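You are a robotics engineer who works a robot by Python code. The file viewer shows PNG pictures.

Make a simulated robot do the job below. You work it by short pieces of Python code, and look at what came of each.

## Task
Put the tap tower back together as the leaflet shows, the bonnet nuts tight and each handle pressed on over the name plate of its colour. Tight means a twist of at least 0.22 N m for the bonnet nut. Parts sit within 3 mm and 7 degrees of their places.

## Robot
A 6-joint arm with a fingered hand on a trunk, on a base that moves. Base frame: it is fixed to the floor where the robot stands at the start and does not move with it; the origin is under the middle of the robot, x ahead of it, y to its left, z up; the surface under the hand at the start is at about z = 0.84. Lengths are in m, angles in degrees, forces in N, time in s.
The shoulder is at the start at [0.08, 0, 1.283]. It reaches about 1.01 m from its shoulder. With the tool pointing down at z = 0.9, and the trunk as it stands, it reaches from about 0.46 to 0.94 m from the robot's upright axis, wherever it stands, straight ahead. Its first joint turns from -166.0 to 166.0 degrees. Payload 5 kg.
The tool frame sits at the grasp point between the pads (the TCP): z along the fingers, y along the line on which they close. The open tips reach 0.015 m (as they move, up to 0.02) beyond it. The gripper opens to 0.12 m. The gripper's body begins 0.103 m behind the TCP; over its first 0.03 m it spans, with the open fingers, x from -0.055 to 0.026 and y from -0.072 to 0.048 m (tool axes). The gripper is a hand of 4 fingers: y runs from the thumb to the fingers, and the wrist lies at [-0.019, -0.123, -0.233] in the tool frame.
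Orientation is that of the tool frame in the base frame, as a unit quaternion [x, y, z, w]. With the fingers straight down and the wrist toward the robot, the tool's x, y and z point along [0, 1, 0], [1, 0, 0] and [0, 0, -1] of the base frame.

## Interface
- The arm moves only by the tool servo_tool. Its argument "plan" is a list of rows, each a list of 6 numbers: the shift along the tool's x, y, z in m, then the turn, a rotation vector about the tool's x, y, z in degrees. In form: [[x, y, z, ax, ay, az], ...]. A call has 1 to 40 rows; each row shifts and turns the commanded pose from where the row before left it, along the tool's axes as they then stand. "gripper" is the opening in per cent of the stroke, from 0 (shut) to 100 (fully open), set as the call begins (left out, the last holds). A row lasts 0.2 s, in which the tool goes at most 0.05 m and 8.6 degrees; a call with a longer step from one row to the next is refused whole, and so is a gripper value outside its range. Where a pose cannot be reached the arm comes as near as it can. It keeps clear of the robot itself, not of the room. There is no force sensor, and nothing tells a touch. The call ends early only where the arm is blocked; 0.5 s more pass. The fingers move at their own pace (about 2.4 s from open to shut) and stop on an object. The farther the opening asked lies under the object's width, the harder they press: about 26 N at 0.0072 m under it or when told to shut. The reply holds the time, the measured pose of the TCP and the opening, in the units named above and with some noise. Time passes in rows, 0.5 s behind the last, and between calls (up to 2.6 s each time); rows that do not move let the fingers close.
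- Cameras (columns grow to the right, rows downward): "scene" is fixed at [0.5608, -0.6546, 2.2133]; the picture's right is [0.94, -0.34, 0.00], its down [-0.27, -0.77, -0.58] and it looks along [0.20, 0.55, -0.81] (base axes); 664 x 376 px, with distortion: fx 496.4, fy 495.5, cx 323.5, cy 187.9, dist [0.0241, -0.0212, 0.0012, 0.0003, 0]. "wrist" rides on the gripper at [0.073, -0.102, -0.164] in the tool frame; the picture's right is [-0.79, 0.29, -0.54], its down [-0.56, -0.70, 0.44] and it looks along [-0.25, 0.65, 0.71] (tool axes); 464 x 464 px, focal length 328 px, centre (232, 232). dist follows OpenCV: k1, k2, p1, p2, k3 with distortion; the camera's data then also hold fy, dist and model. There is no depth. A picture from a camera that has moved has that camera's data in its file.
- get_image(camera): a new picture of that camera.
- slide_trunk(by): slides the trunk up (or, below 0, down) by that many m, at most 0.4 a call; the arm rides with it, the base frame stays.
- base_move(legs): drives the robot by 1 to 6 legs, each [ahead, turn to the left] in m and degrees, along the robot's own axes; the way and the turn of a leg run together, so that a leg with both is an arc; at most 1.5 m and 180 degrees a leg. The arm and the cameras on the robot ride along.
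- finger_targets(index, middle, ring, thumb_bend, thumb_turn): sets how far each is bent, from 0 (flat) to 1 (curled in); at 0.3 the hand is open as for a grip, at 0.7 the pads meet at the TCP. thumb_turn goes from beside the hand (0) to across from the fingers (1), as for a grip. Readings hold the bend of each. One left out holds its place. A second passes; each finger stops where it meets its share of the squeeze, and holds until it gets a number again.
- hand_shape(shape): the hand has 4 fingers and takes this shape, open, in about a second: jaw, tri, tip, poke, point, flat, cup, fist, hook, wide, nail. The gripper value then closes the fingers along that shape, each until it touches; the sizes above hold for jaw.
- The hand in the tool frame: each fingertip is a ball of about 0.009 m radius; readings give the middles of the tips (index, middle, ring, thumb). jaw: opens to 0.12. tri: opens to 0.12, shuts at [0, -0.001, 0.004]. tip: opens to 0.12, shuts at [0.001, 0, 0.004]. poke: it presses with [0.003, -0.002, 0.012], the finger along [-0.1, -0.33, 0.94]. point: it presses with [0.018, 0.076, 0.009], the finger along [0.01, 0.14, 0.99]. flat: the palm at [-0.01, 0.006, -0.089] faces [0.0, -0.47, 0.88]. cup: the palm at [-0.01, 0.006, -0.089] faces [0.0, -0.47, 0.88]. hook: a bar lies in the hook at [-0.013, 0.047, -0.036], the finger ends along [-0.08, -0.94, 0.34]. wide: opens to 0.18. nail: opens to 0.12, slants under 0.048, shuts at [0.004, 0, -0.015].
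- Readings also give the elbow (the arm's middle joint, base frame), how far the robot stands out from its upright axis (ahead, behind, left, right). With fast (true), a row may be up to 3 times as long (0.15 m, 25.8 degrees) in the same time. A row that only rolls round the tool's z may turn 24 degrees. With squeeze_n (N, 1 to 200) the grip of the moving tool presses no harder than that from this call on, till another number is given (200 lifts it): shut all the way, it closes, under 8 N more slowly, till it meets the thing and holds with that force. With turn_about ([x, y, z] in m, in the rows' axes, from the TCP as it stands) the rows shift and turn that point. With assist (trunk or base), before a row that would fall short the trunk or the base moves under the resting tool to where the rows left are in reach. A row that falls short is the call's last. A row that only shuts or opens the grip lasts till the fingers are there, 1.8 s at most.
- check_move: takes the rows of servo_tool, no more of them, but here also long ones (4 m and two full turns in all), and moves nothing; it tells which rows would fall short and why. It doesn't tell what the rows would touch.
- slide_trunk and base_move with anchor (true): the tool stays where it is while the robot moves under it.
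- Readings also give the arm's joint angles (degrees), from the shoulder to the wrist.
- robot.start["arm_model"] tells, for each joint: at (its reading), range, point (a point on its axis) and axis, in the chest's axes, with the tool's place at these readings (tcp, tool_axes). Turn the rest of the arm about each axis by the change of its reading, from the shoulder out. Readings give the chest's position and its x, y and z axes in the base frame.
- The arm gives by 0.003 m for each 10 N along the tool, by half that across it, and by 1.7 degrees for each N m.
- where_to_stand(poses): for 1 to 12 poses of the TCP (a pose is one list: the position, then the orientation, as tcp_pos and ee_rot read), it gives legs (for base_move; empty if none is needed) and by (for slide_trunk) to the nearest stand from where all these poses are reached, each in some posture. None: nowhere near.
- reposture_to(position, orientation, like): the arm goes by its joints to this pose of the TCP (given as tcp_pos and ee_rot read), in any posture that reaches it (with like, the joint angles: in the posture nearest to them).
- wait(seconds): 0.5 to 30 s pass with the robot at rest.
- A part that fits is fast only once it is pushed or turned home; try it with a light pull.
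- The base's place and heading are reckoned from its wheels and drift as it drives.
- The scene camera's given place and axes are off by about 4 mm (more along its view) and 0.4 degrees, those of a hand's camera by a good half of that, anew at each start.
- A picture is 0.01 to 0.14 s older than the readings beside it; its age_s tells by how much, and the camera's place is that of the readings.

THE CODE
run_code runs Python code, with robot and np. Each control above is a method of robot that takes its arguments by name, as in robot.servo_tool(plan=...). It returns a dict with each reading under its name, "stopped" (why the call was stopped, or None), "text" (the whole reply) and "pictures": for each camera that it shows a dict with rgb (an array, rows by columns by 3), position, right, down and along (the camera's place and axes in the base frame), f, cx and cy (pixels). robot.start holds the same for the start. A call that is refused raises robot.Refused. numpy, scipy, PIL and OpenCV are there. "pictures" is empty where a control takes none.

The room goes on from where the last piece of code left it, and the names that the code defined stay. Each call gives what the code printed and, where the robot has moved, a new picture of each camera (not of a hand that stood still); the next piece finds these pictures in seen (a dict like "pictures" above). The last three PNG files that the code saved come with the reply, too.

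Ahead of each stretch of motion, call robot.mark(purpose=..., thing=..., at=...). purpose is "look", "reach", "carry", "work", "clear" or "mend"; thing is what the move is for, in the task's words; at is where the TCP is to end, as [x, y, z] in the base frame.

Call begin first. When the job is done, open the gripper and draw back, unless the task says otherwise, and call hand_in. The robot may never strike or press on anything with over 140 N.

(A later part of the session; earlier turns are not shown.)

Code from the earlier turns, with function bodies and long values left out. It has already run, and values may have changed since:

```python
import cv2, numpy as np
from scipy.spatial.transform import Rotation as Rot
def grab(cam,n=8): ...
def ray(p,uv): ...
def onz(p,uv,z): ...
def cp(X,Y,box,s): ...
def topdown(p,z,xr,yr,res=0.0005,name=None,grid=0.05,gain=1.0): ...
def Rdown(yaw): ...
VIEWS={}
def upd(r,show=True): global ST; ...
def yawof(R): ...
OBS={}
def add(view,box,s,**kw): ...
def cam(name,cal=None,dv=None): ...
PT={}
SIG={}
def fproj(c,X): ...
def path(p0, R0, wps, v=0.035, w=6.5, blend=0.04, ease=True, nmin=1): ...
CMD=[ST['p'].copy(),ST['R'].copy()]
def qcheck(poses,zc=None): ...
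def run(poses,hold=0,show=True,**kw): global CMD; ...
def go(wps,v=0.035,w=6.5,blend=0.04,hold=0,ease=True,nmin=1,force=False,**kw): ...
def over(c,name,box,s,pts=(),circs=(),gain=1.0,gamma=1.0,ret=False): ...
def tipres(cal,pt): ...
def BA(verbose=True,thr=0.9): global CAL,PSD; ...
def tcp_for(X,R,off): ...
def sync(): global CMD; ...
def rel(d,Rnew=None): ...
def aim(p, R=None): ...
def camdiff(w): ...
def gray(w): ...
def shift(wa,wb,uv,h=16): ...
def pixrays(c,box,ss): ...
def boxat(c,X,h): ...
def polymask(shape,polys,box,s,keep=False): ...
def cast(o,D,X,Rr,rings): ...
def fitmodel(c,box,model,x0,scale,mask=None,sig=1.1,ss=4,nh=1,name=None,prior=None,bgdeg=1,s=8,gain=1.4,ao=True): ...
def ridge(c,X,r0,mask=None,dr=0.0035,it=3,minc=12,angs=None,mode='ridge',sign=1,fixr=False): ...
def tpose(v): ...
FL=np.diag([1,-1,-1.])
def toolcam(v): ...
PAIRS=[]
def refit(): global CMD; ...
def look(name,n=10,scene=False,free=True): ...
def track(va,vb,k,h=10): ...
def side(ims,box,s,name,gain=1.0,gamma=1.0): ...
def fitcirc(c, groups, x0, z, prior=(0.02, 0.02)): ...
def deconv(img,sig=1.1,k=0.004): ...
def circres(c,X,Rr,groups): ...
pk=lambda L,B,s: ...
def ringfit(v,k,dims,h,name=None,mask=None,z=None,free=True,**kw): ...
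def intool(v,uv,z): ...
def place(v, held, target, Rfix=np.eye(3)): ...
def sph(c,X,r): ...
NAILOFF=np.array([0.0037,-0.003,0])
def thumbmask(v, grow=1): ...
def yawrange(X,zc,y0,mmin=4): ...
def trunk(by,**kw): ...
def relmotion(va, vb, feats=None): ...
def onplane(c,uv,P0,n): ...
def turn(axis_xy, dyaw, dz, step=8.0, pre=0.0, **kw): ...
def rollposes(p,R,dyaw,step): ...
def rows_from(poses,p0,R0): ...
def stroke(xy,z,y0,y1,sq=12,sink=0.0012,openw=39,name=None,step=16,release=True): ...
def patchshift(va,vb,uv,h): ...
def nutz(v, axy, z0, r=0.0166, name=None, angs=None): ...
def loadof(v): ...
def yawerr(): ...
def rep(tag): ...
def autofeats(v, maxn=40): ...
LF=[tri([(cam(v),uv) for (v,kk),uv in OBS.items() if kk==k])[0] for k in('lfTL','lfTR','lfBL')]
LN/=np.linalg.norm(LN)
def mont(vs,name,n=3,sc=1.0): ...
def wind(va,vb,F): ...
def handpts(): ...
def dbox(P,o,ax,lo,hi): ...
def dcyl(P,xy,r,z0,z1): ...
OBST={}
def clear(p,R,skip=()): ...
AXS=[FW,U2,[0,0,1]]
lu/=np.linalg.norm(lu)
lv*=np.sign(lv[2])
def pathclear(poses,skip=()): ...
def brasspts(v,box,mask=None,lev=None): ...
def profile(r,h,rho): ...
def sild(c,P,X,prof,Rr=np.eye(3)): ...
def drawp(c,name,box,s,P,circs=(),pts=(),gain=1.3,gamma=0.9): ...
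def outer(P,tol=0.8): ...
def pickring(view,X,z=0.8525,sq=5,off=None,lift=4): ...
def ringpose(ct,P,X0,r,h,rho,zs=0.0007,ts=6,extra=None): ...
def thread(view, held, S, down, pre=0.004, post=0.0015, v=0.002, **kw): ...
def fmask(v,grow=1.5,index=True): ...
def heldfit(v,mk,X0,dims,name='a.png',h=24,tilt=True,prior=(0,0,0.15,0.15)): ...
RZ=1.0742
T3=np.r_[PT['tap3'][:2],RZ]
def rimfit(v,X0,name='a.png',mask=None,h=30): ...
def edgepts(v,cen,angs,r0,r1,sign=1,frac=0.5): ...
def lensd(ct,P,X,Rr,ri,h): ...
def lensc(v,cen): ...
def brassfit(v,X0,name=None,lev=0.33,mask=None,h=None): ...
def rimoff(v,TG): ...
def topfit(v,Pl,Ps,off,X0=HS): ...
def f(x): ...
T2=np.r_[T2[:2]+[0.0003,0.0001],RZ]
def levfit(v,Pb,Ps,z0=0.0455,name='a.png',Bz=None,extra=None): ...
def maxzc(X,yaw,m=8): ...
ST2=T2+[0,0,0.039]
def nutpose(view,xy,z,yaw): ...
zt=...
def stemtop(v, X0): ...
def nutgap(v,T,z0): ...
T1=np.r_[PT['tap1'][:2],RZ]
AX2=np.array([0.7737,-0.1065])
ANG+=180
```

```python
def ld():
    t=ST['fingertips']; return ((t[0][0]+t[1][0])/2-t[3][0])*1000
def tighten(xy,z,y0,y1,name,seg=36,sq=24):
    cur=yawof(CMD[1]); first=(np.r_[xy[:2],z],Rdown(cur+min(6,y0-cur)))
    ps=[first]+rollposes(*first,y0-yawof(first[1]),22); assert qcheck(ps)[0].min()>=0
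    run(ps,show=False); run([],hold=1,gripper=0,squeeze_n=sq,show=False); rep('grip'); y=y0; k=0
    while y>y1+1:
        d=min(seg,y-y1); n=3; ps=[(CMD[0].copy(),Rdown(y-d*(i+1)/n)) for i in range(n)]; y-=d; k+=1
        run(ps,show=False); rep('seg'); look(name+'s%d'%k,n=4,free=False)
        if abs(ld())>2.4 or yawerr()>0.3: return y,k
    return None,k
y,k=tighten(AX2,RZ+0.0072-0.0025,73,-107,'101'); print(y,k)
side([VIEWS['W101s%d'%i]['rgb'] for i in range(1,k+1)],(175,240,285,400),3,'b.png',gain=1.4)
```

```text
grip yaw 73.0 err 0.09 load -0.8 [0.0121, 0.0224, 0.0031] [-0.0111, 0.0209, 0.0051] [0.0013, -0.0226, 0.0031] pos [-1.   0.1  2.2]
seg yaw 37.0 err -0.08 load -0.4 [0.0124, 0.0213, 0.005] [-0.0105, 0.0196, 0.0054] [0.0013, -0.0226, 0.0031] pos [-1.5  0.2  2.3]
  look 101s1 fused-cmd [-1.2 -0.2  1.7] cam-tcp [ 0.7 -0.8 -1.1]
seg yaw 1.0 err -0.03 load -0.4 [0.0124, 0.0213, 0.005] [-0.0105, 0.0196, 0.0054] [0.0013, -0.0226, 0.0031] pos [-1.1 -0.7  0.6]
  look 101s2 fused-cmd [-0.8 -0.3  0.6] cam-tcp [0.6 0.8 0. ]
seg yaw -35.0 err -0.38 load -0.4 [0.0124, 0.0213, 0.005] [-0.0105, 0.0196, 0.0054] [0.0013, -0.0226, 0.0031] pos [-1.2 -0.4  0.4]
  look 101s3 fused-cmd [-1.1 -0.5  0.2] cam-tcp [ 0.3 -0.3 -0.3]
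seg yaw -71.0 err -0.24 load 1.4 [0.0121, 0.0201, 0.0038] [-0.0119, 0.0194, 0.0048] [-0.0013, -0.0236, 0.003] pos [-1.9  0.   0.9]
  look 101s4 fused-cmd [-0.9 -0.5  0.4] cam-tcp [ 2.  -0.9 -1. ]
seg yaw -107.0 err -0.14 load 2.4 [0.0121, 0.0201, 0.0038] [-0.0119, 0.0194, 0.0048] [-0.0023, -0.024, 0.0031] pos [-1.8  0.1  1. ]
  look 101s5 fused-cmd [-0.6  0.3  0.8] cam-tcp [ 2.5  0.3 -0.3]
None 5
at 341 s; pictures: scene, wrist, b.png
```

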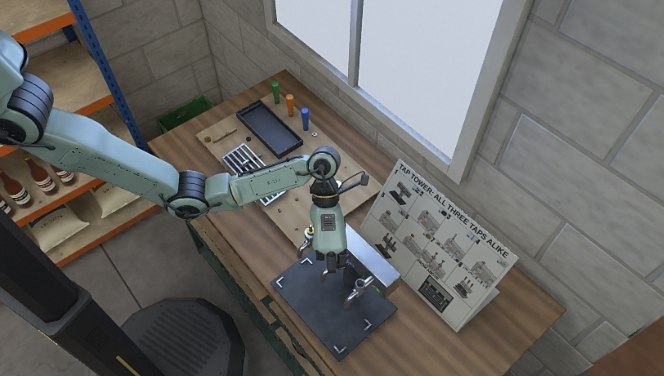

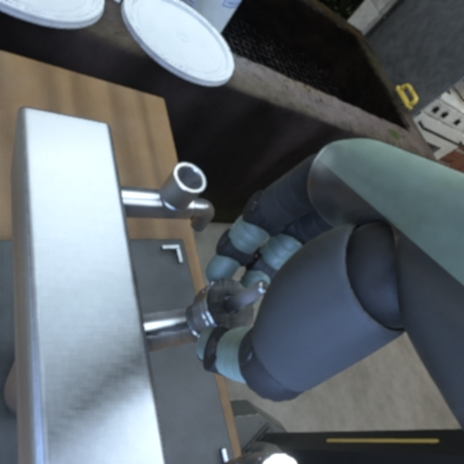

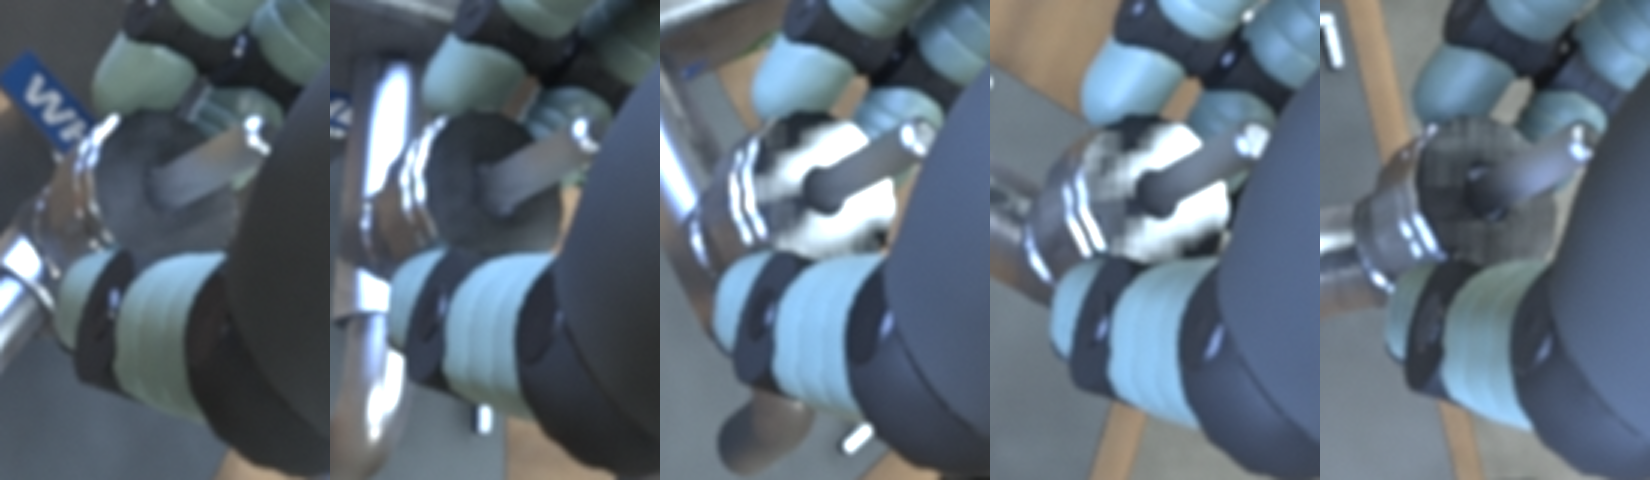

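```python
def depthpts(v,UV):
    c=cam(v); D=ray(c,UV); C=c['position']; out=[]
    for d in D:
        best=2.0/np.linalg.norm(d)
        t=(1.062-C[2])/d[2]; L=(C+t*d-np.r_[T1[:2],0])@np.array(AXS).T
        if t>0 and 0.044<L[0]<0.104 and -0.055<L[1]<0.243: best=min(best,t)
        t=((LF[2]-C)@LN)/(d@LN); L=C+t*d-LF[2]
        if t>0 and -0.01<L@lu<0.43 and 0<L@lv<0.31: best=min(best,t)
        t=(0.846-C[2])/d[2]; L=(C+t*d-np.r_[T1[:2],0])@np.array(AXS).T
        if t>0 and -0.16<L[0]<0.45 and -0.9<L[1]<0.5: best=min(best,t)
        out.append(C+best*d)
    return np.array(out)
def windup(va,vb):
    UV=autofeats(va,70); c=cam(va); ok=[i for i,u in enumerate(UV) if min(np.linalg.norm(u-fproj(c,T+[0,0,-0.015])[0]) for T in (T1,T2,T3))>42]
    F=depthpts(va,UV[ok]); d,r,n,e=relmotion(va,vb,F); R=tpose(va)[1]
    print(va,vb,'shift(tool)',(R.T@d).round(2),'yaw wind-up %.2f deg = %.2f Nm'%(r[2],r[2]/1.7),'tilt',r[:2].round(2),n,round(e,2),'load %.1f'%loadof(vb)); return r[2]
run([],hold=1,gripper=39,show=False); look('101',n=8)
windup('W101','W101s5'); windup('W61','W61c'); windup('W62','W62b'); windup('W60','W60g'); windup('W100','W100g'); windup('W99','W99g'); windup('W59','W59g')
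```

```text
look 101 fused-cmd [-0.2 -0.4  1.1] cam-tcp [ 1.  -0.3  0.3]
W101 W101s5 shift(tool) [ 0.06 -1.6   0.18] yaw wind-up 0.10 deg = 0.06 Nm tilt [-0.04  0.01] 23 1.58 load 2.4
W61 W61c shift(tool) [ 3.05  0.55 -0.24] yaw wind-up 0.53 deg = 0.31 Nm tilt [-0.01 -0.23] 45 0.11 load -6.9
W62 W62b shift(tool) [ 1.46 -0.16 -0.08] yaw wind-up 0.45 deg = 0.26 Nm tilt [0.03 0.1 ] 54 0.47 load 3.6
W60 W60g shift(tool) [1.39 0.51 0.19] yaw wind-up -0.03 deg = -0.02 Nm tilt [-0.15 -0.2 ] 31 0.3 load 3.0
W100 W100g shift(tool) [ 0.9  -2.58 -0.41] yaw wind-up 0.01 deg = 0.01 Nm tilt [ 0.06 -0.33] 21 1.05 load 0.2
W99 W99g shift(tool) [-0.15 -0.1  -0.61] yaw wind-up -0.25 deg = -0.15 Nm tilt [-0.18 -0.18] 19 0.09 load -0.2
W59 W59g shift(tool) [ 0.23  1.42 -0.51] yaw wind-up 0.03 deg = 0.02 Nm tilt [-0.32 -0.15] 30 0.35 load -0.3
at 342 s; pictures: scene, wrist
```

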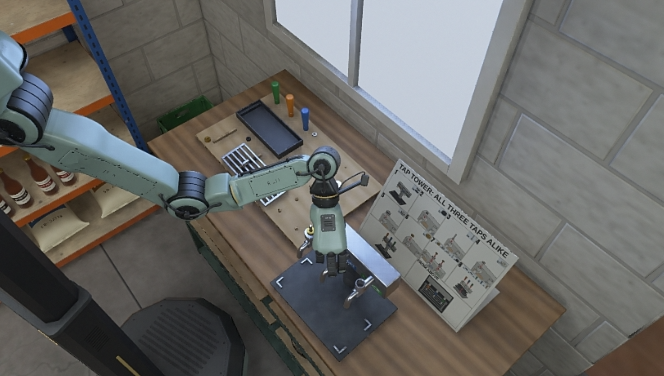

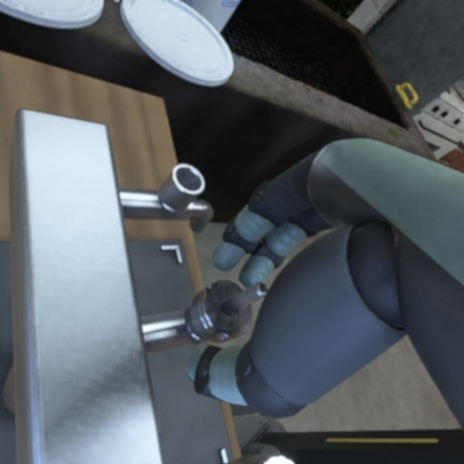

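```python
def tighten(xy,z,y0,y1,name,seg=24,sq=24):
    cur=yawof(CMD[1]); first=(np.r_[xy[:2],z],Rdown(cur+min(6,y0-cur)))
    ps=[first]+rollposes(*first,y0-yawof(first[1]),22); assert qcheck(ps)[0].min()>=0
    run(ps,show=False); run([],hold=1,gripper=0,squeeze_n=sq,show=False); rep('grip'); y=y0; k=0
    while y>y1+1:
        d=min(seg,y-y1); n=3; ps=[(CMD[0].copy(),Rdown(y-d*(i+1)/n)) for i in range(n)]; y-=d; k+=1
        run(ps,show=False); rep('seg'); look(name+'s%d'%k,n=6,free=False)
        if abs(ld())>3.4 or yawerr()>0.3: return y,k
    return None,k
y,k=tighten(AX2,RZ+0.0068-0.0025,20,-100,'102'); print(y,k)
side([VIEWS['W102s%d'%i]['rgb'] for i in range(1,k+1)],(175,240,285,400),3,'b.png',gain=1.4)
```

```text
grip yaw 20.0 err -0.21 load -0.3 [0.0112, 0.022, 0.0036] [-0.0115, 0.0211, 0.0034] [0.0002, -0.0227, 0.0019] pos [ 0.5 -1.7  0.9]
seg yaw -4.0 err 0.03 load 0.8 [0.0117, 0.0207, 0.0051] [-0.0124, 0.0212, 0.0043] [-0.0011, -0.0229, 0.0031] pos [-1.2 -0.9  2.1]
  look 102s1 fused-cmd [-0.7 -0.9  2. ] cam-tcp [ 1.   0.1 -0.2]
seg yaw -28.0 err 0.01 load 1.5 [0.0117, 0.0207, 0.0051] [-0.0124, 0.0212, 0.0043] [-0.0018, -0.0225, 0.0027] pos [-0.7  1.7  3.1]
  look 102s2 fused-cmd [-1.   0.8  2.4] cam-tcp [-0.5 -1.8 -1.4]
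seg yaw -52.0 err 0.54 load 4.4 [0.0113, 0.02, 0.0039] [-0.0108, 0.0214, 0.0033] [-0.0042, -0.0234, 0.0033] pos [-0.3  1.3  1.1]
  look 102s3 fused-cmd [-0.5  1.3  0.8] cam-tcp [-0.4 -0.  -0.5]
-52 3
at 349 s; pictures: scene, wrist, b.png
```

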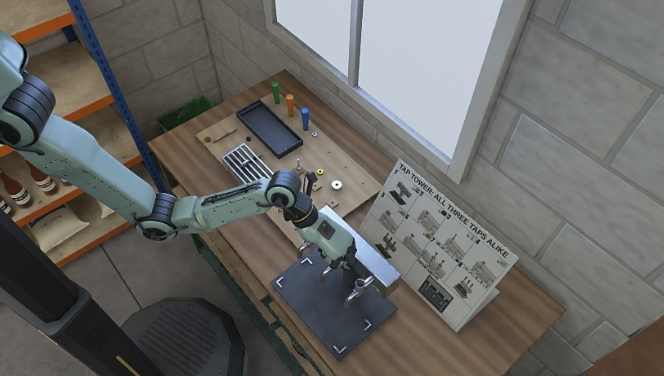

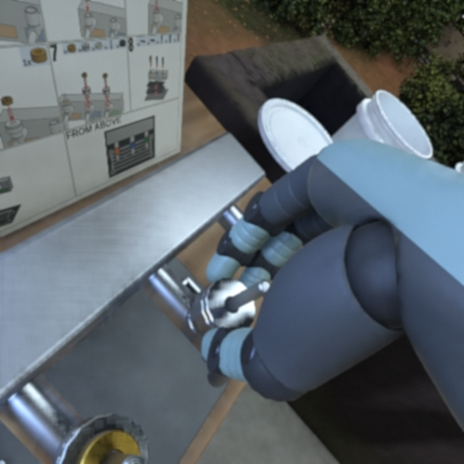

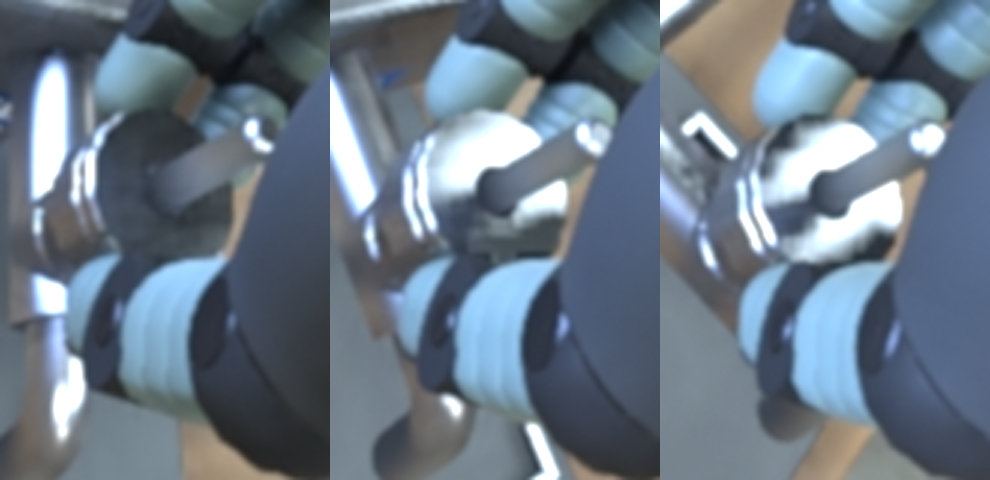

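```python
run([(CMD[0].copy(),Rdown(-52-10*(i+1)/3)) for i in range(3)],show=False); rep('last'); look('102g',n=10,free=False)
run([],hold=1,gripper=40,show=False); rep('open'); look('102',n=10,free=False)
windup('W102','W102g')
print('top %.2f'%(1000*(nutz('W102',T2,RZ+0.007)[0]-RZ)),'tap1 %.2f'%(1000*(nutz('W62',T1,RZ+0.007)[0]-RZ)))
side([VIEWS[v]['rgb'] for v in ('W102s3','W102g','W102')],(175,240,285,400),4,'b.png',gain=1.4)
```

```text
last yaw -62.0 err 0.49 load 4.3 [0.0118, 0.0205, 0.0039] [-0.0116, 0.0213, 0.0043] [-0.0042, -0.0234, 0.0033] pos [0.1 1.1 1. ]
  look 102g fused-cmd [-0.1  0.4  0.9] cam-tcp [-0.5 -1.5 -0.1]
open yaw -62.0 err -0.09 load 0.1 [0.0116, 0.0318, 0.0039] [-0.0113, 0.0333, 0.0048] [0.0, -0.0357, 0.0041] pos [ 0.6 -1.7  2.6]
  look 102 fused-cmd [ 0.3 -1.2  2.1] cam-tcp [-0.6  1.  -0.9]
W102 W102g shift(tool) [ 0.78 -1.73  0.18] yaw wind-up 1.02 deg = 0.60 Nm tilt [-0.01  0.03] 49 1.08 load 4.3
top 6.71 tap1 7.62
at 351 s; pictures: scene, wrist, b.png
```

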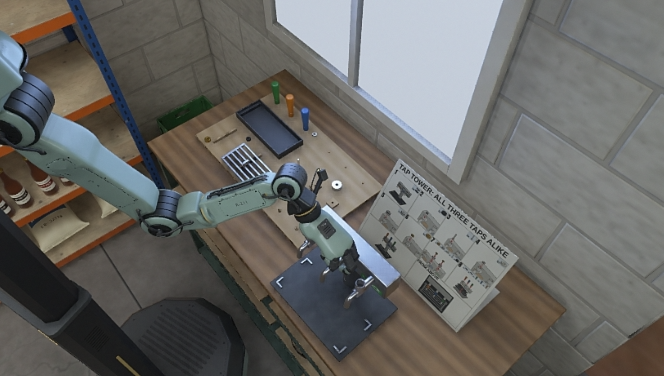

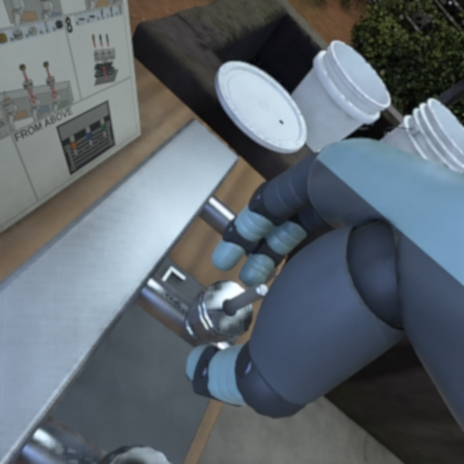

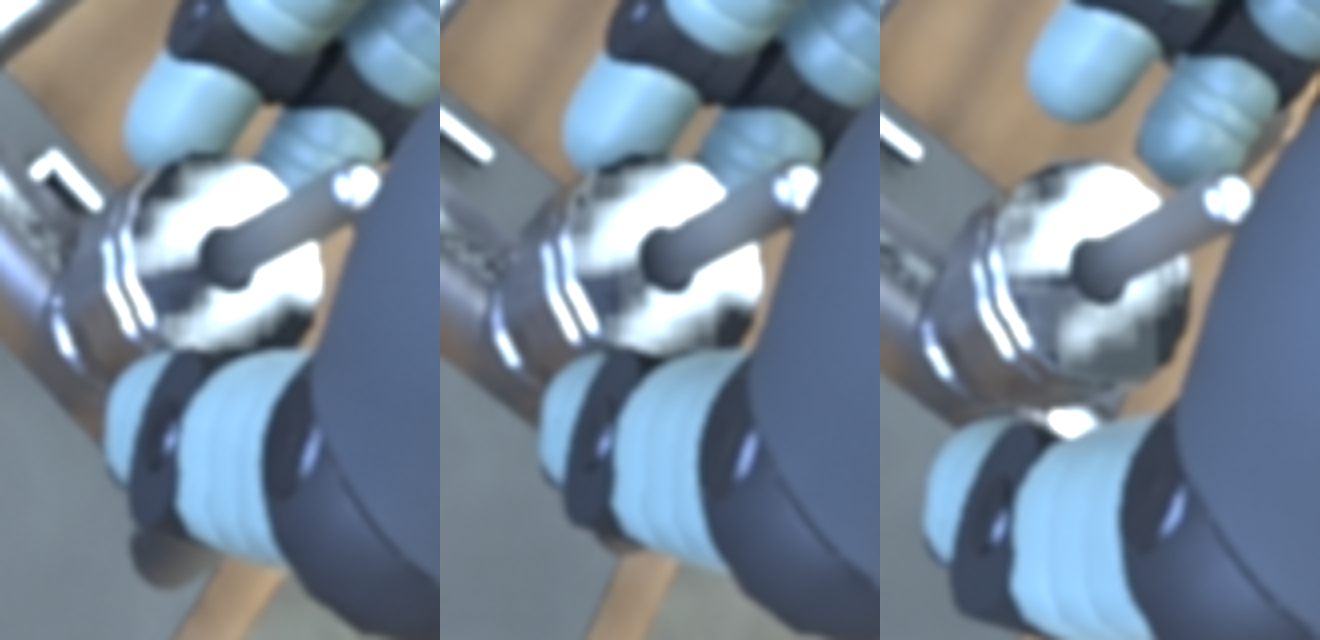

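```python
def farrot(va,vb,boxes):
    # turn of the camera from far background patches alone
    a=gray(VIEWS[va]); b=gray(VIEWS[vb]); c=cam(va); D0=[];D1=[]
    for (x,y) in boxes:
        try: s,cc=patchshift(va,vb,(x,y),14)
        except Exception: continue
        if cc>0.95: D0.append(ray(c,[[x,y]])[0]); D1.append(ray(c,[[x+s[0],y+s[1]]])[0])
    D0=np.array(D0);D1=np.array(D1); D0/=np.linalg.norm(D0,axis=1)[:,None]; D1/=np.linalg.norm(D1,axis=1)[:,None]
    Rr,e=Rot.align_vectors(D0,D1); print(va,vb,np.degrees(Rr.as_rotvec()).round(2),len(D0),round(e/np.sqrt(len(D0))*329,2))
farrot('W102','W102g',[(360,30),(400,30),(435,40),(410,70),(440,85),(345,60),(375,90),(290,25),(240,80),(285,130),(180,30),(430,125)])
farrot('W62','W62b',[(400,30),(435,40),(410,70),(440,95),(345,40),(315,25),(365,75),(230,45),(275,90),(315,125),(190,30),(380,120)])
farrot('W61','W61c',[(400,30),(435,40),(410,70),(440,60),(345,30),(315,25),(365,75),(260,40),(290,110),(390,110),(420,125),(300,70)])
farrot('W101','W101s5',[(400,30),(435,40),(410,70),(440,130),(345,30),(405,95),(140,30),(215,60),(100,25),(290,70)])
```

```text
W102 W102g [0.03 0.02 0.96] 6 0.25
W62 W62b [ 0.09 -0.1   0.31] 10 1.49
W61 W61c [ 0.05 -0.31  0.54] 6 0.31
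W101 W101s5 [0.02 0.07 0.11] 9 0.15
at 351 s; pictures: none, as the robot has not moved
```

```python
robot.mark(purpose='clear',thing='bonnet nut on the blue tap',at=[float(AX2[0]),float(AX2[1]),1.155])
go([(np.r_[AX2,1.155],Rdown(-35))],v=0.025,w=8,squeeze_n=200)
look('103',n=8)
R=Rdown(25); ph=tcp_for(np.r_[PT['brassM'][:2],0.880],R,NAILOFF)
robot.mark(purpose='reach',thing='brass ring',at=[float(ph[0]),float(ph[1]),0.853])
upd(robot.hand_shape(shape='nail'))
OBST['lev3']=lambda P:dcyl(P,PT['lev3'][:2],0.005,0.85,0.921)
wps=[(np.array([0.835,0.10,1.16]),Rdown(-8)),(ph+[0.002,-0.012,0.09],R),(ph,R)]
ps=path(*CMD,wps,0.04,6.5,0.08); print([float(clear(*a)[1]) for a in ps],qcheck(ps+[(ph-[0,0,0.028],R)])); assert pathclear(ps)[1]>0.015
go(wps,v=0.04,blend=0.08,gripper=28)
look('104',n=12)
mk=fmask('W104',grow=3)
XB,r_,e=brassfit('W104',np.r_[PT['brassM'][:2],0.865],'a.png',lev=0.3,mask=mk); print(XB,r_,e,tpose('W104')[1].T@(XB-tpose('W104')[0]))
```

```text
t 352.9 stop None tcp [ 0.7728 -0.1084  1.1576] yaw -35.1 z [ 0.001  -0.0062 -1.    ] w 0.0483 q [64.7, 24.2, 0.0, 106.6, -5.7, -94.0, 7.0] zc 1.5543
  rows 6 meas-cmd mm [-0.9 -1.9  2.6] deg [-0.36 -0.06 -0.13] tips [0.0116, 0.0318, 0.0039] [0.0, -0.0357, 0.0041]
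  look 103 fused-cmd [-0.2 -0.9  1.1] cam-tcp [ 0.8  0.1 -0.7]
t 353.8 stop None tcp [ 0.7729 -0.1082  1.1577] yaw -35.1 z [ 0.0018 -0.0036 -1.    ] w 0.1196 q [64.7, 24.2, 0.0, 106.6, -5.8, -94.0, 7.1] zc 1.5543
[0.04, 0.045, 0.042, 0.059, 0.086, 0.114, 0.138, 0.136, 0.12, 0.117, 0.127, 0.13, 0.096, 0.067, 0.051, 0.047, 0.045] (array([21, 21, 21, 21, 21, 22, 25, 28, 33, 37, 42, 47, 52, 58, 55, 48, 44, 33]), array([ 29.135 ,  34.5807,   0.    ,  34.7306,  16.2121, -34.3612, -25.7136]))
t 357.6 stop None tcp [0.8852 0.3239 0.8846] yaw 25.0 z [-0.0006  0.0028 -1.    ] w 0.034 q [29.2, 30.9, 0.0, 47.4, 13.6, -43.2, -22.2] zc 1.5543
  rows 17 meas-cmd mm [-2.4 -1.   4.6] deg [0.16 0.04 0.  ] tips [0.0023, 0.0263, -0.0144] [0.0034, -0.0275, -0.0156]
  look 104 fused-cmd [-1.1 -0.3  1.8] cam-tcp [ 0.2  0.7 -1.8]
[0.8821 0.3272 0.865 ] 10.569110887384642 0.14653807433029667 [ 0.0042 -0.0028  0.0169]
at 358 s; pictures: scene, wrist, a.png
```

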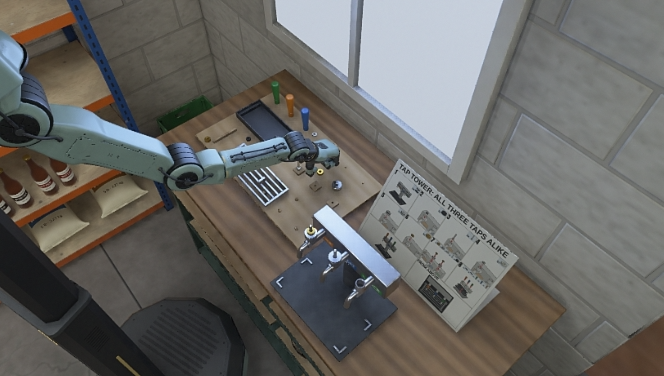

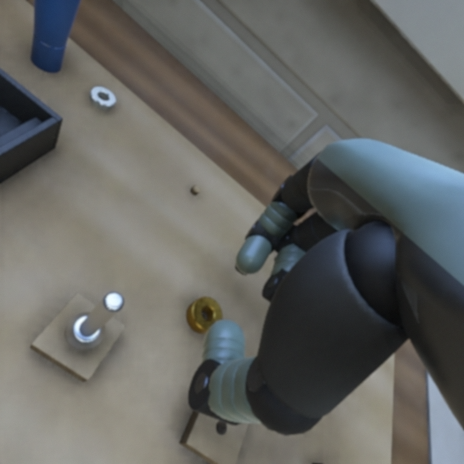

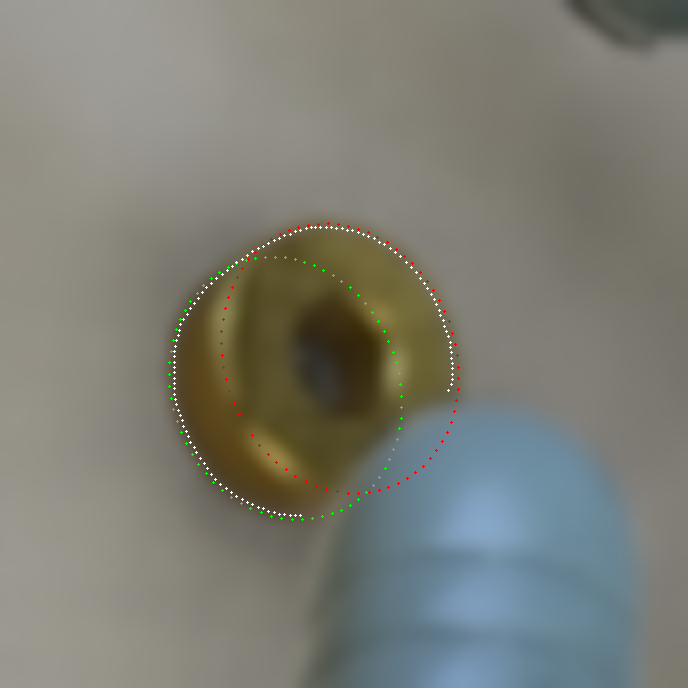

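```python
def resync(n,views=()):
    del PAIRS[:-n]; x=refit(); print('shift',(1000*x[:3]).round(1),np.degrees(x[3:]).round(2))
    for v,pr in zip(views,PAIRS[-len(views):] if views else []):
        w=VIEWS[v]; w['cmd']=[pr[0].copy(),pr[1].copy()]; w['tp']=(0.5*pr[0]+0.5*pr[2],w['tp'][1])
resync(2,('W103','W104')); print((1000*(ST['p']-CMD[0])).round(1))
XB,r_,e=brassfit('W104',np.r_[PT['brassM'][:2],0.865],None,lev=0.3,mask=mk); print(XB,PT['brassM'],r_,e,tpose('W104')[1].T@(XB-tpose('W104')[0]))
c=cam('W104'); over(c,'a.png',(0,0,240,400),3,pts=[PT['lev3'],PT['wash3'],PT['trBR'],[0.9033,0.5385,0.857],PT['pegA']],gain=1.2)
s=grab('scene',8); s['st']=ST; VIEWS['S104']=s; s=cam('S104'); over(s,'b.png',(290,205,390,305),9,gain=1.0)
```

```text
shift [-1.3 -1.2  2.8] [0.15 0.06 0.11]
[-0.4 -0.3  1.1]
[0.8822 0.3267 0.865 ] [0.8833 0.327  0.865 ] 10.683587528226546 0.15188136354558635 [ 0.0035 -0.0019  0.0186]
at 358 s; pictures: a.png, b.png
```

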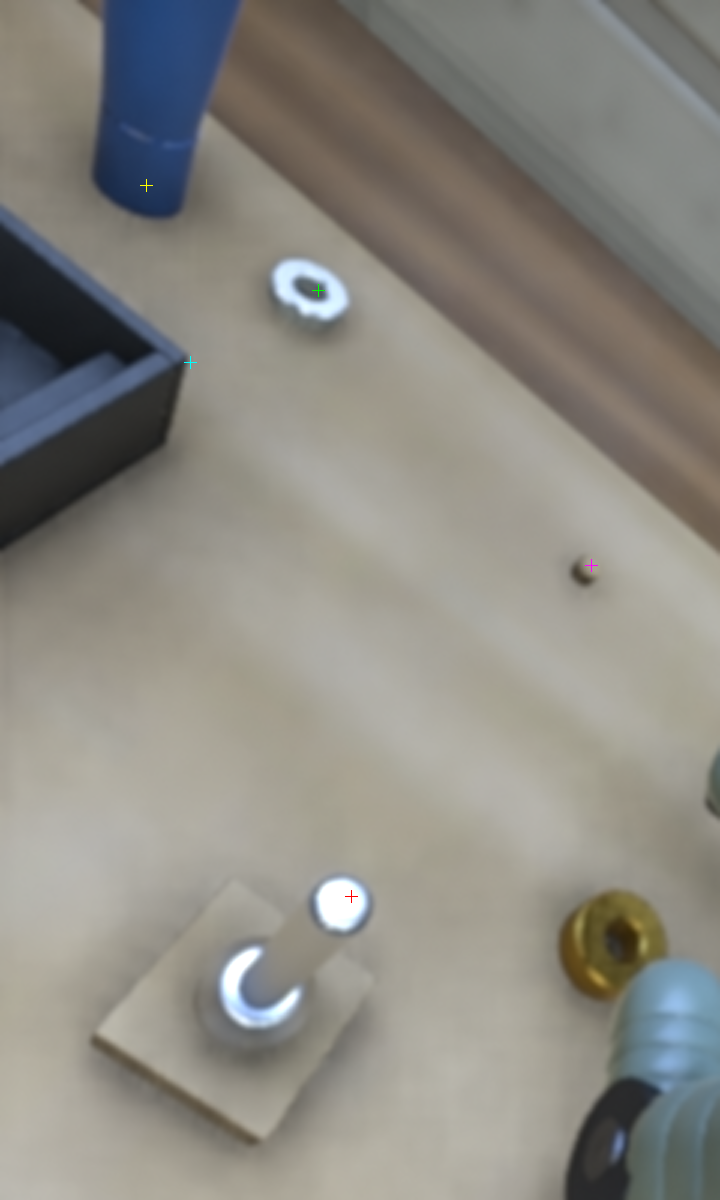

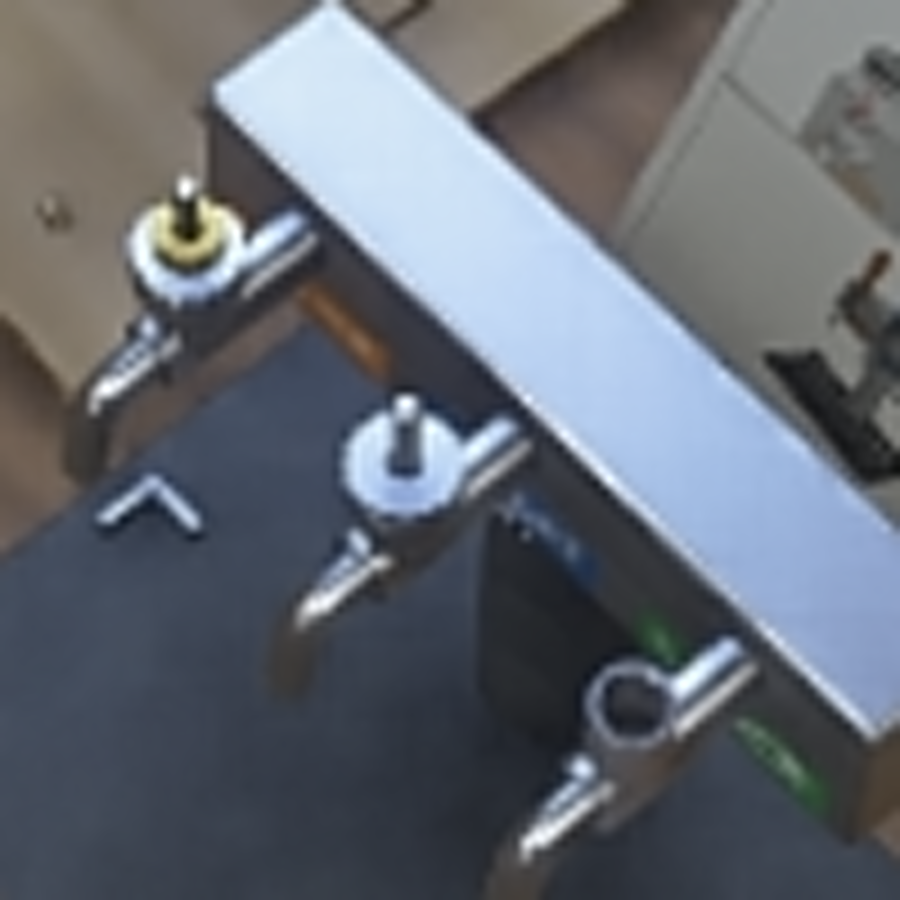

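```python
add('W104',(0,0,240,400),3,lev3=(341,904),wash3=(310,288),trBR=(187,358),pegA=(586,567)); OBS[('W104','brassM')]=fproj(cam('W104'),XB)[0]; SIG[('W104','trBR')]=0.8
pickring('W104',XB,z=0.8522,off=np.array([0.0035,-0.003,0]))
look('105',n=12)
ct=toolcam('W105'); X0=FL@np.array([0.004,-0.003,-0.010]); bx=boxat(ct,X0,30); mkb=fmask('W105',grow=2.5)
P=outer(brasspts('W105',bx,mkb,0.3)); P=P[np.linalg.norm(P-fproj(ct,X0)[0],axis=1)>11]
X,Rr,x,sd=ringpose(ct,P,X0,0.0107,0.009,0.001,zs=0.0002); print(FL@X,x.round(2),sd.round(2))
drawp(ct,'a.png',bx,12,P,circs=[(X,0.0107,Rr),(X,0.005,Rr),(X-Rr[:,2]*0.009,0.005,Rr),(X-Rr[:,2]*0.009,0.0107,Rr)])
side([VIEWS[v]['rgb'] for v in ('W65','W67','W105')],(195,255,265,335),7,'c.png',gain=1.4)
```

```text
t 359.2 stop None tcp [0.8866 0.3245 0.8504] yaw 24.9 z [ 0.0011  0.0017 -1.    ] w 0.034 q [29.2, 34.9, 0.0, 34.2, 16.6, -34.2, -26.0] zc 1.5543
  rows 6 meas-cmd mm [ 0.1 -0.2 -1.7] deg [-0.07 -0.12 -0.22] tips [0.0023, 0.0263, -0.0144] [0.0034, -0.0275, -0.0156]
t 360.9 stop None tcp [0.8868 0.3246 0.8509] yaw 24.9 z [ 0.0022  0.0034 -1.    ] w 0.0156 q [29.2, 34.9, 0.0, 34.3, 16.5, -34.2, -25.9] zc 1.5543
  rows 1 meas-cmd mm [ 0.3 -0.1 -1.2] deg [ 0.03 -0.18 -0.22] tips [0.005, 0.0142, -0.0147] [0.0032, -0.0195, -0.0169]
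t 362.5 stop None tcp [0.888  0.3243 0.8811] yaw 24.9 z [ 0.0022  0.0034 -1.    ] w 0.0155 q [29.3, 31.3, 0.0, 46.4, 13.7, -42.4, -22.4] zc 1.5543
  rows 5 meas-cmd mm [ 1.5 -0.4 -3. ] deg [ 0.03 -0.18 -0.22] tips [0.005, 0.0142, -0.0147] [0.0032, -0.0195, -0.0169]
tips apart 33.8
  look 105 fused-cmd [ 0.2 -0.2 -0.8] cam-tcp [-0.4 -0.8  1.2]
[ 0.0031 -0.0009 -0.01  ] [-0.93 -2.1   0.02 -2.1   1.13  0.16] [0.2  0.2  0.2  1.99 1.58 0.08]
at 363 s; pictures: scene, wrist, a.png, c.png
```

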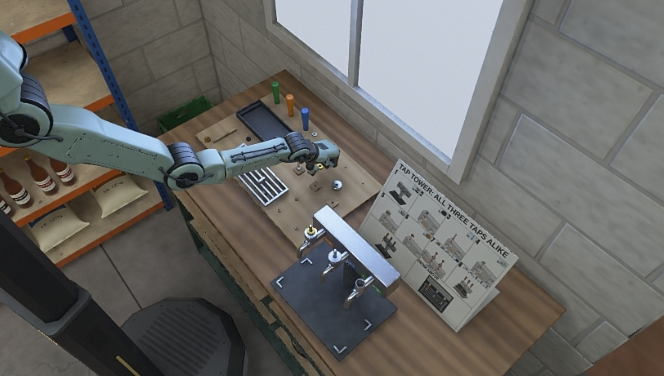

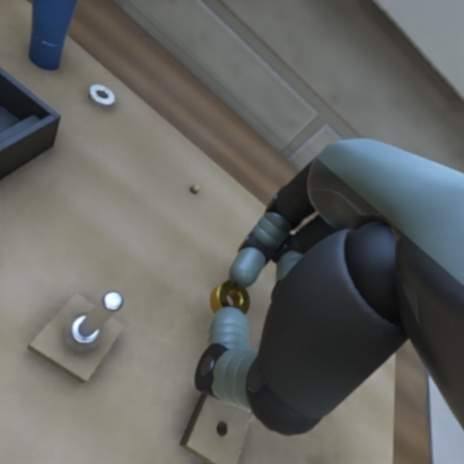

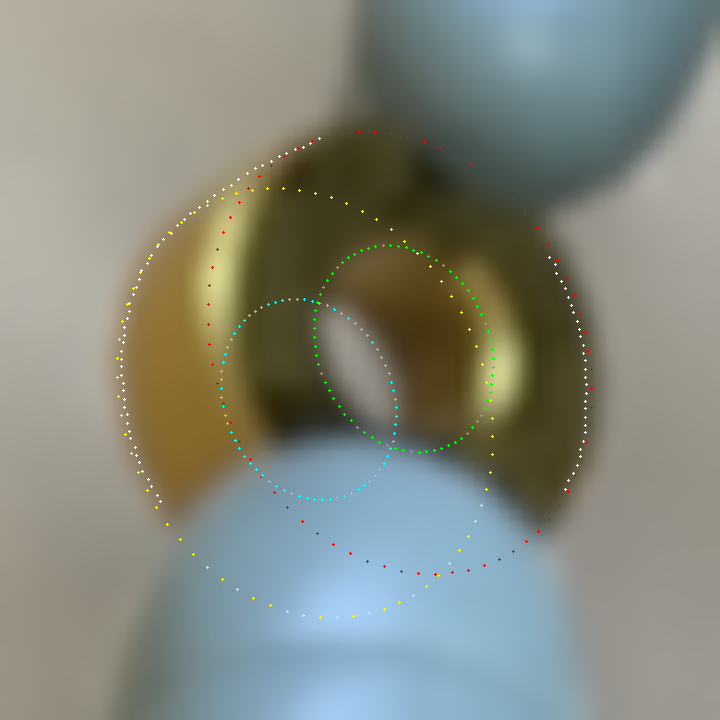

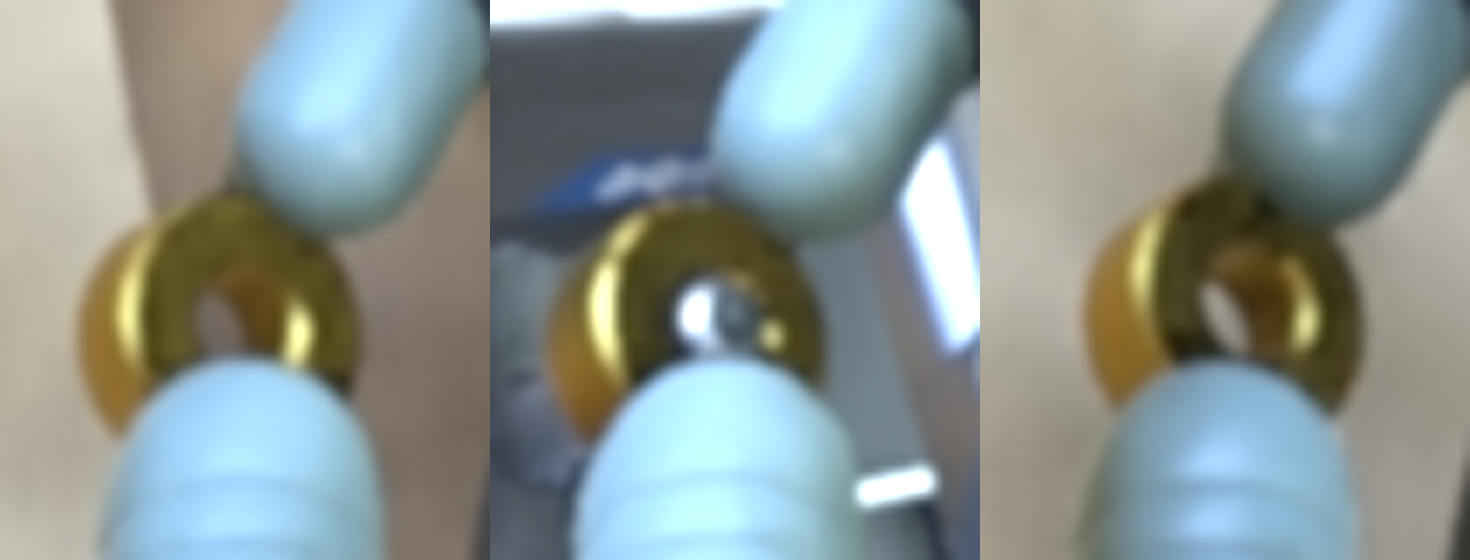

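```python
HB=intool('W105',fproj(ct,X)[0],-0.012); HBb=HB+[0,0,0.009]; print(HB)
R=Rdown(-20); ph=tcp_for(ST2+[0,0,0.021],R,HBb)
wps=[(CMD[0]+[0,-0.004,0.08],CMD[1]),(np.array([0.85,0.17,1.165]),Rdown(3)),(ph+[0.016,0.03,0.024],R),(ph,R)]
ps=path(*CMD,wps,0.038,6.5,0.07); print([float(clear(*a)[1]) for a in ps]); assert pathclear(ps,('stem2',))[1]>0.02
robot.mark(purpose='carry',thing='brass ring',at=[float(ph[0]),float(ph[1]),1.079])
go(wps,v=0.038,blend=0.07)
look('106',n=12)
c=cam('W106'); p,R=tpose('W106'); Bz=(150,245,280,375)
over(c,'a.png',Bz,8,pts=[ST2,T2+[0,0,0.007]],circs=[(T2+[0,0,0.007],0.0166),(p+R@HB,0.0107),(p+R@HBb,0.0107),(p+R@HB,0.005),(p+R@HBb,0.005)],gain=1.1)
```

```text
[ 0.004  -0.0022 -0.012 ]
[0.047, 0.048, 0.062, 0.089, 0.122, 0.148, 0.137, 0.135, 0.14, 0.149, 0.16, 0.129, 0.097, 0.069, 0.049, 0.045, 0.041, 0.025, 0.02]
t 366.8 stop None tcp [ 0.7735 -0.1103  1.1309] yaw -20.1 z [-0.0018  0.0061 -1.    ] w 0.0148 q [68.8, 23.1, 0.0, 103.2, 5.9, -89.9, -7.7] zc 1.5543
  rows 19 meas-cmd mm [-0.7  0.6 -0.3] deg [ 0.35  0.1  -0.11] tips [0.005, 0.0142, -0.0147] [0.0015, -0.0196, -0.016]
  look 106 fused-cmd [-0.   0.3 -0.2] cam-tcp [ 0.9  0.6 -0.8]
at 367 s; pictures: scene, wrist, a.png
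```

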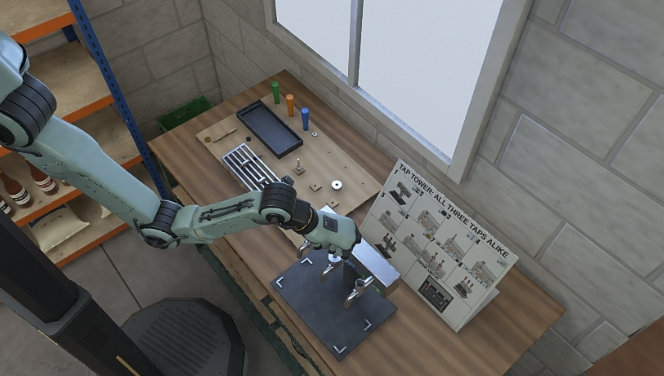

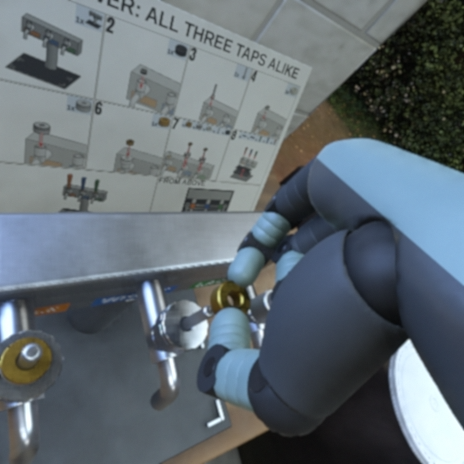

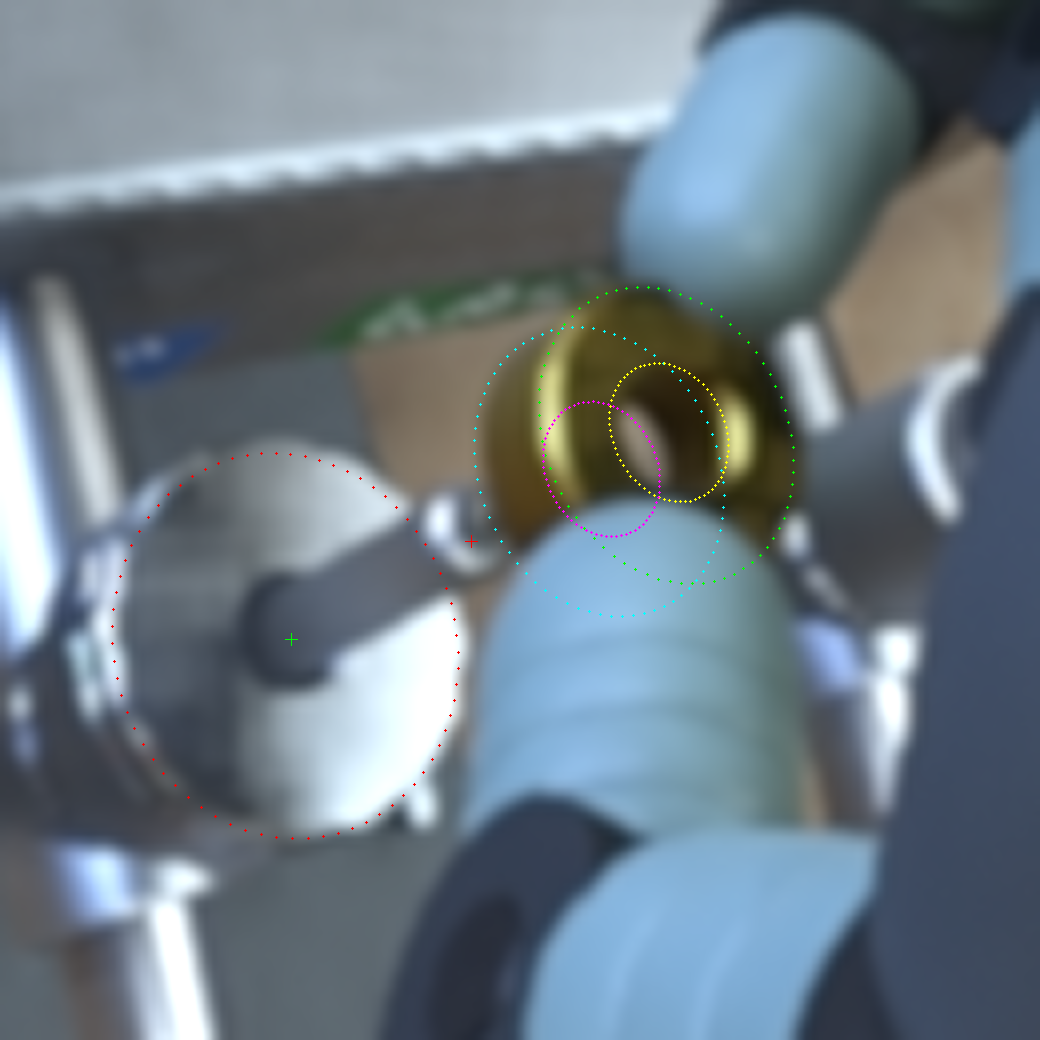

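```python
S=onz(cam('W106'),cp(468,528,Bz,8),ST2[2])[0]; print((1000*(S-ST2)).round(2))
HBb=intool('W106',fproj(toolcam('W106'),FL@HBb)[0]+[0.3,0],HBb[2])
thread('W106',HBb,S,0.009)
look('107',n=6,free=False)
c=cam('W107'); p,R=tpose('W107')
over(c,'a.png',Bz,8,pts=[S],circs=[(p+R@(HBb-[0,0,0.009]),0.0107),(p+R@HBb,0.0107)],gain=1.1)
```

```text
[1.03 0.29 0.  ]
t 369.6 stop None tcp [ 0.7748 -0.1106  1.1016] yaw -20.1 z [ 0.0005  0.0028 -1.    ] w 0.0151 q [68.7, 21.4, 0.0, 100.4, 5.8, -85.4, -8.2] zc 1.5543
  rows 12 meas-cmd mm [-0.4  0.1  0.2] deg [ 0.13 -0.06 -0.06] tips [0.005, 0.0142, -0.0147] [0.0015, -0.0196, -0.016]
  look 107 fused-cmd [-0.7 -0.1  0.4] cam-tcp [-0.6 -0.4  0.3]
at 370 s; pictures: scene, wrist, a.png
```

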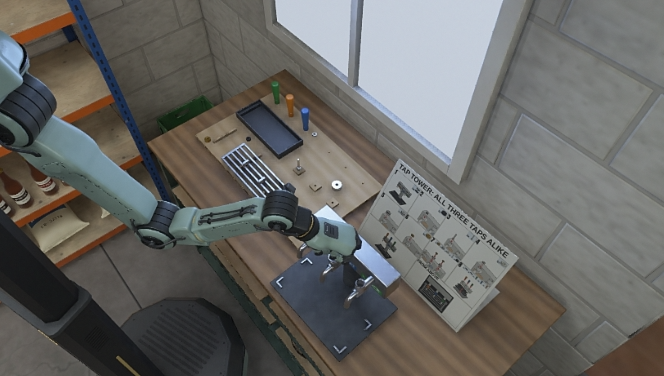

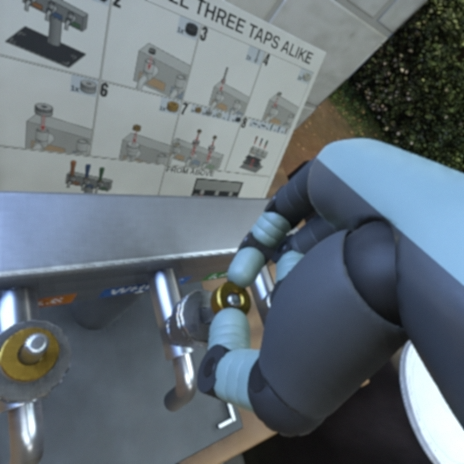

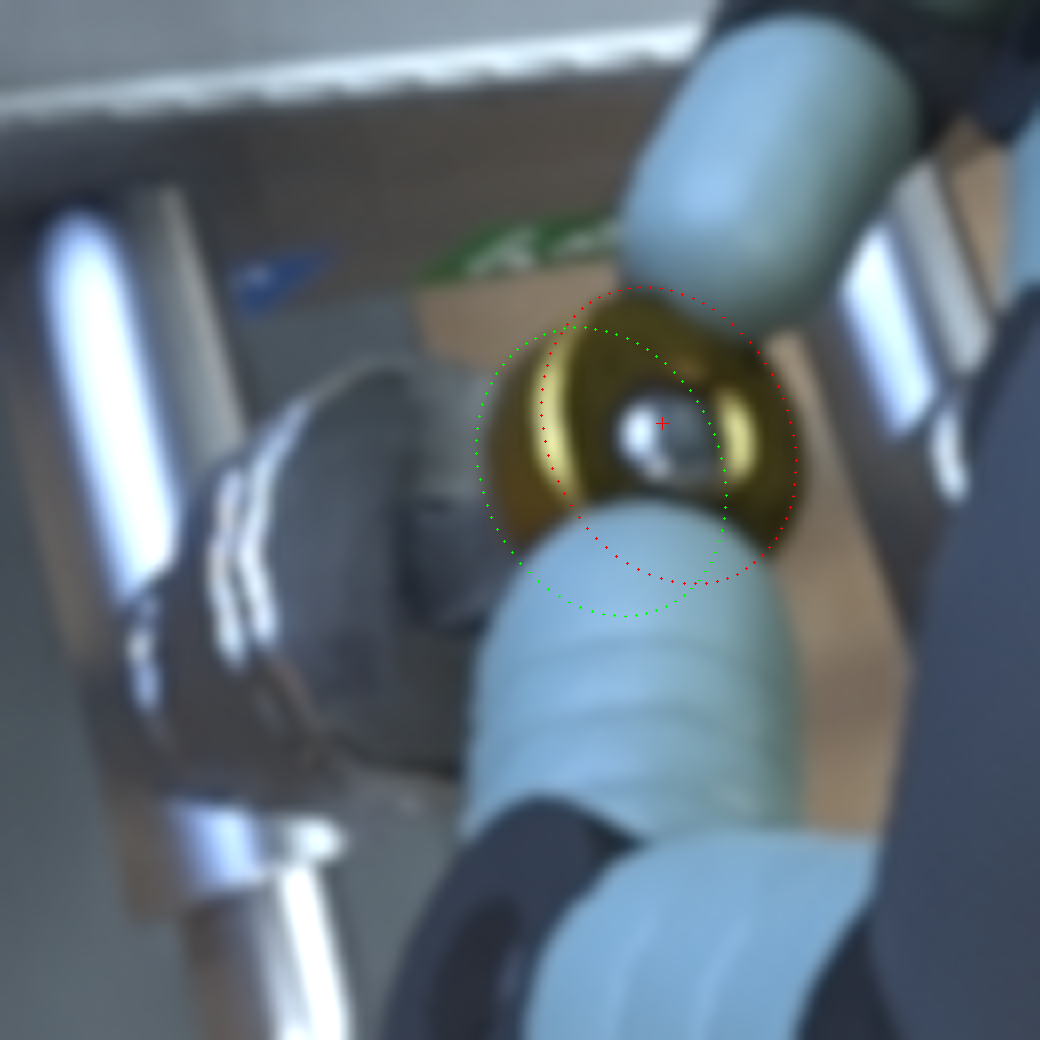

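```python
go([(np.r_[CMD[0][:2]+[-0.0004,0],1.0782],CMD[1])],v=0.005)
robot.mark(purpose='clear',thing='brass ring',at=[float(CMD[0][0]),float(CMD[0][1]),1.16])
run([],hold=3,gripper=26)
look('108',n=8,free=False)
c=cam('W108'); over(c,'a.png',Bz,6,circs=[(T2+[0,0,0.007],0.0166),(T2+[0,0,0.016],0.0107)],gain=1.3)
ct=toolcam('W70')
def onx(uv,x):
    d=FL@ray(ct,[uv])[0]; C=FL@ct['position']; return (C+d*(x-C[0])/d[0]).round(4)
over(ct,'b.png',(170,140,400,450),4,pts=[FL@np.array(t) for t in VIEWS['W70']['st']['fingertips']],gain=1.6)
print(ST['fingertips'],ST['bend'])
topdown(cam('S104'),0.87,(0.52,0.98),(0.25,0.76),res=0.0005,name='c.png',gain=1.3)
```

```text
t 371.3 stop None tcp [ 0.7751 -0.1109  1.0787] yaw -20.1 z [ 0.0005  0.0028 -1.    ] w 0.015 q [68.7, 20.1, 0.0, 98.3, 5.9, -82.0, -8.5] zc 1.5543
  rows 7 meas-cmd mm [ 0.3 -0.2  0.5] deg [ 0.13 -0.06 -0.06] tips [0.005, 0.0142, -0.0147] [0.0015, -0.0196, -0.016]
t 372.9 stop None tcp [ 0.7752 -0.1107  1.0789] yaw -20.1 z [ 0.0005  0.0028 -1.    ] w 0.0317 q [68.7, 20.1, 0.0, 98.4, 5.8, -82.1, -8.4] zc 1.5543
  rows 3 meas-cmd mm [0.4 0.  0.7] deg [ 0.13 -0.06 -0.06] tips [0.0044, 0.025, -0.0152] [0.0019, -0.0259, -0.0167]
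  look 108 fused-cmd [0.5 0.8 0.1] cam-tcp [ 0.2  1.5 -1.2]
[[0.0044, 0.025, -0.0152], [-0.0123, -0.0051, -0.056], [-0.0323, -0.008, -0.0656], [0.0019, -0.0259, -0.0167]] [0.71, 0.93, 0.95, 0.48, 1.0]
at 373 s; pictures: scene, wrist, a.png, b.png, c.png
```

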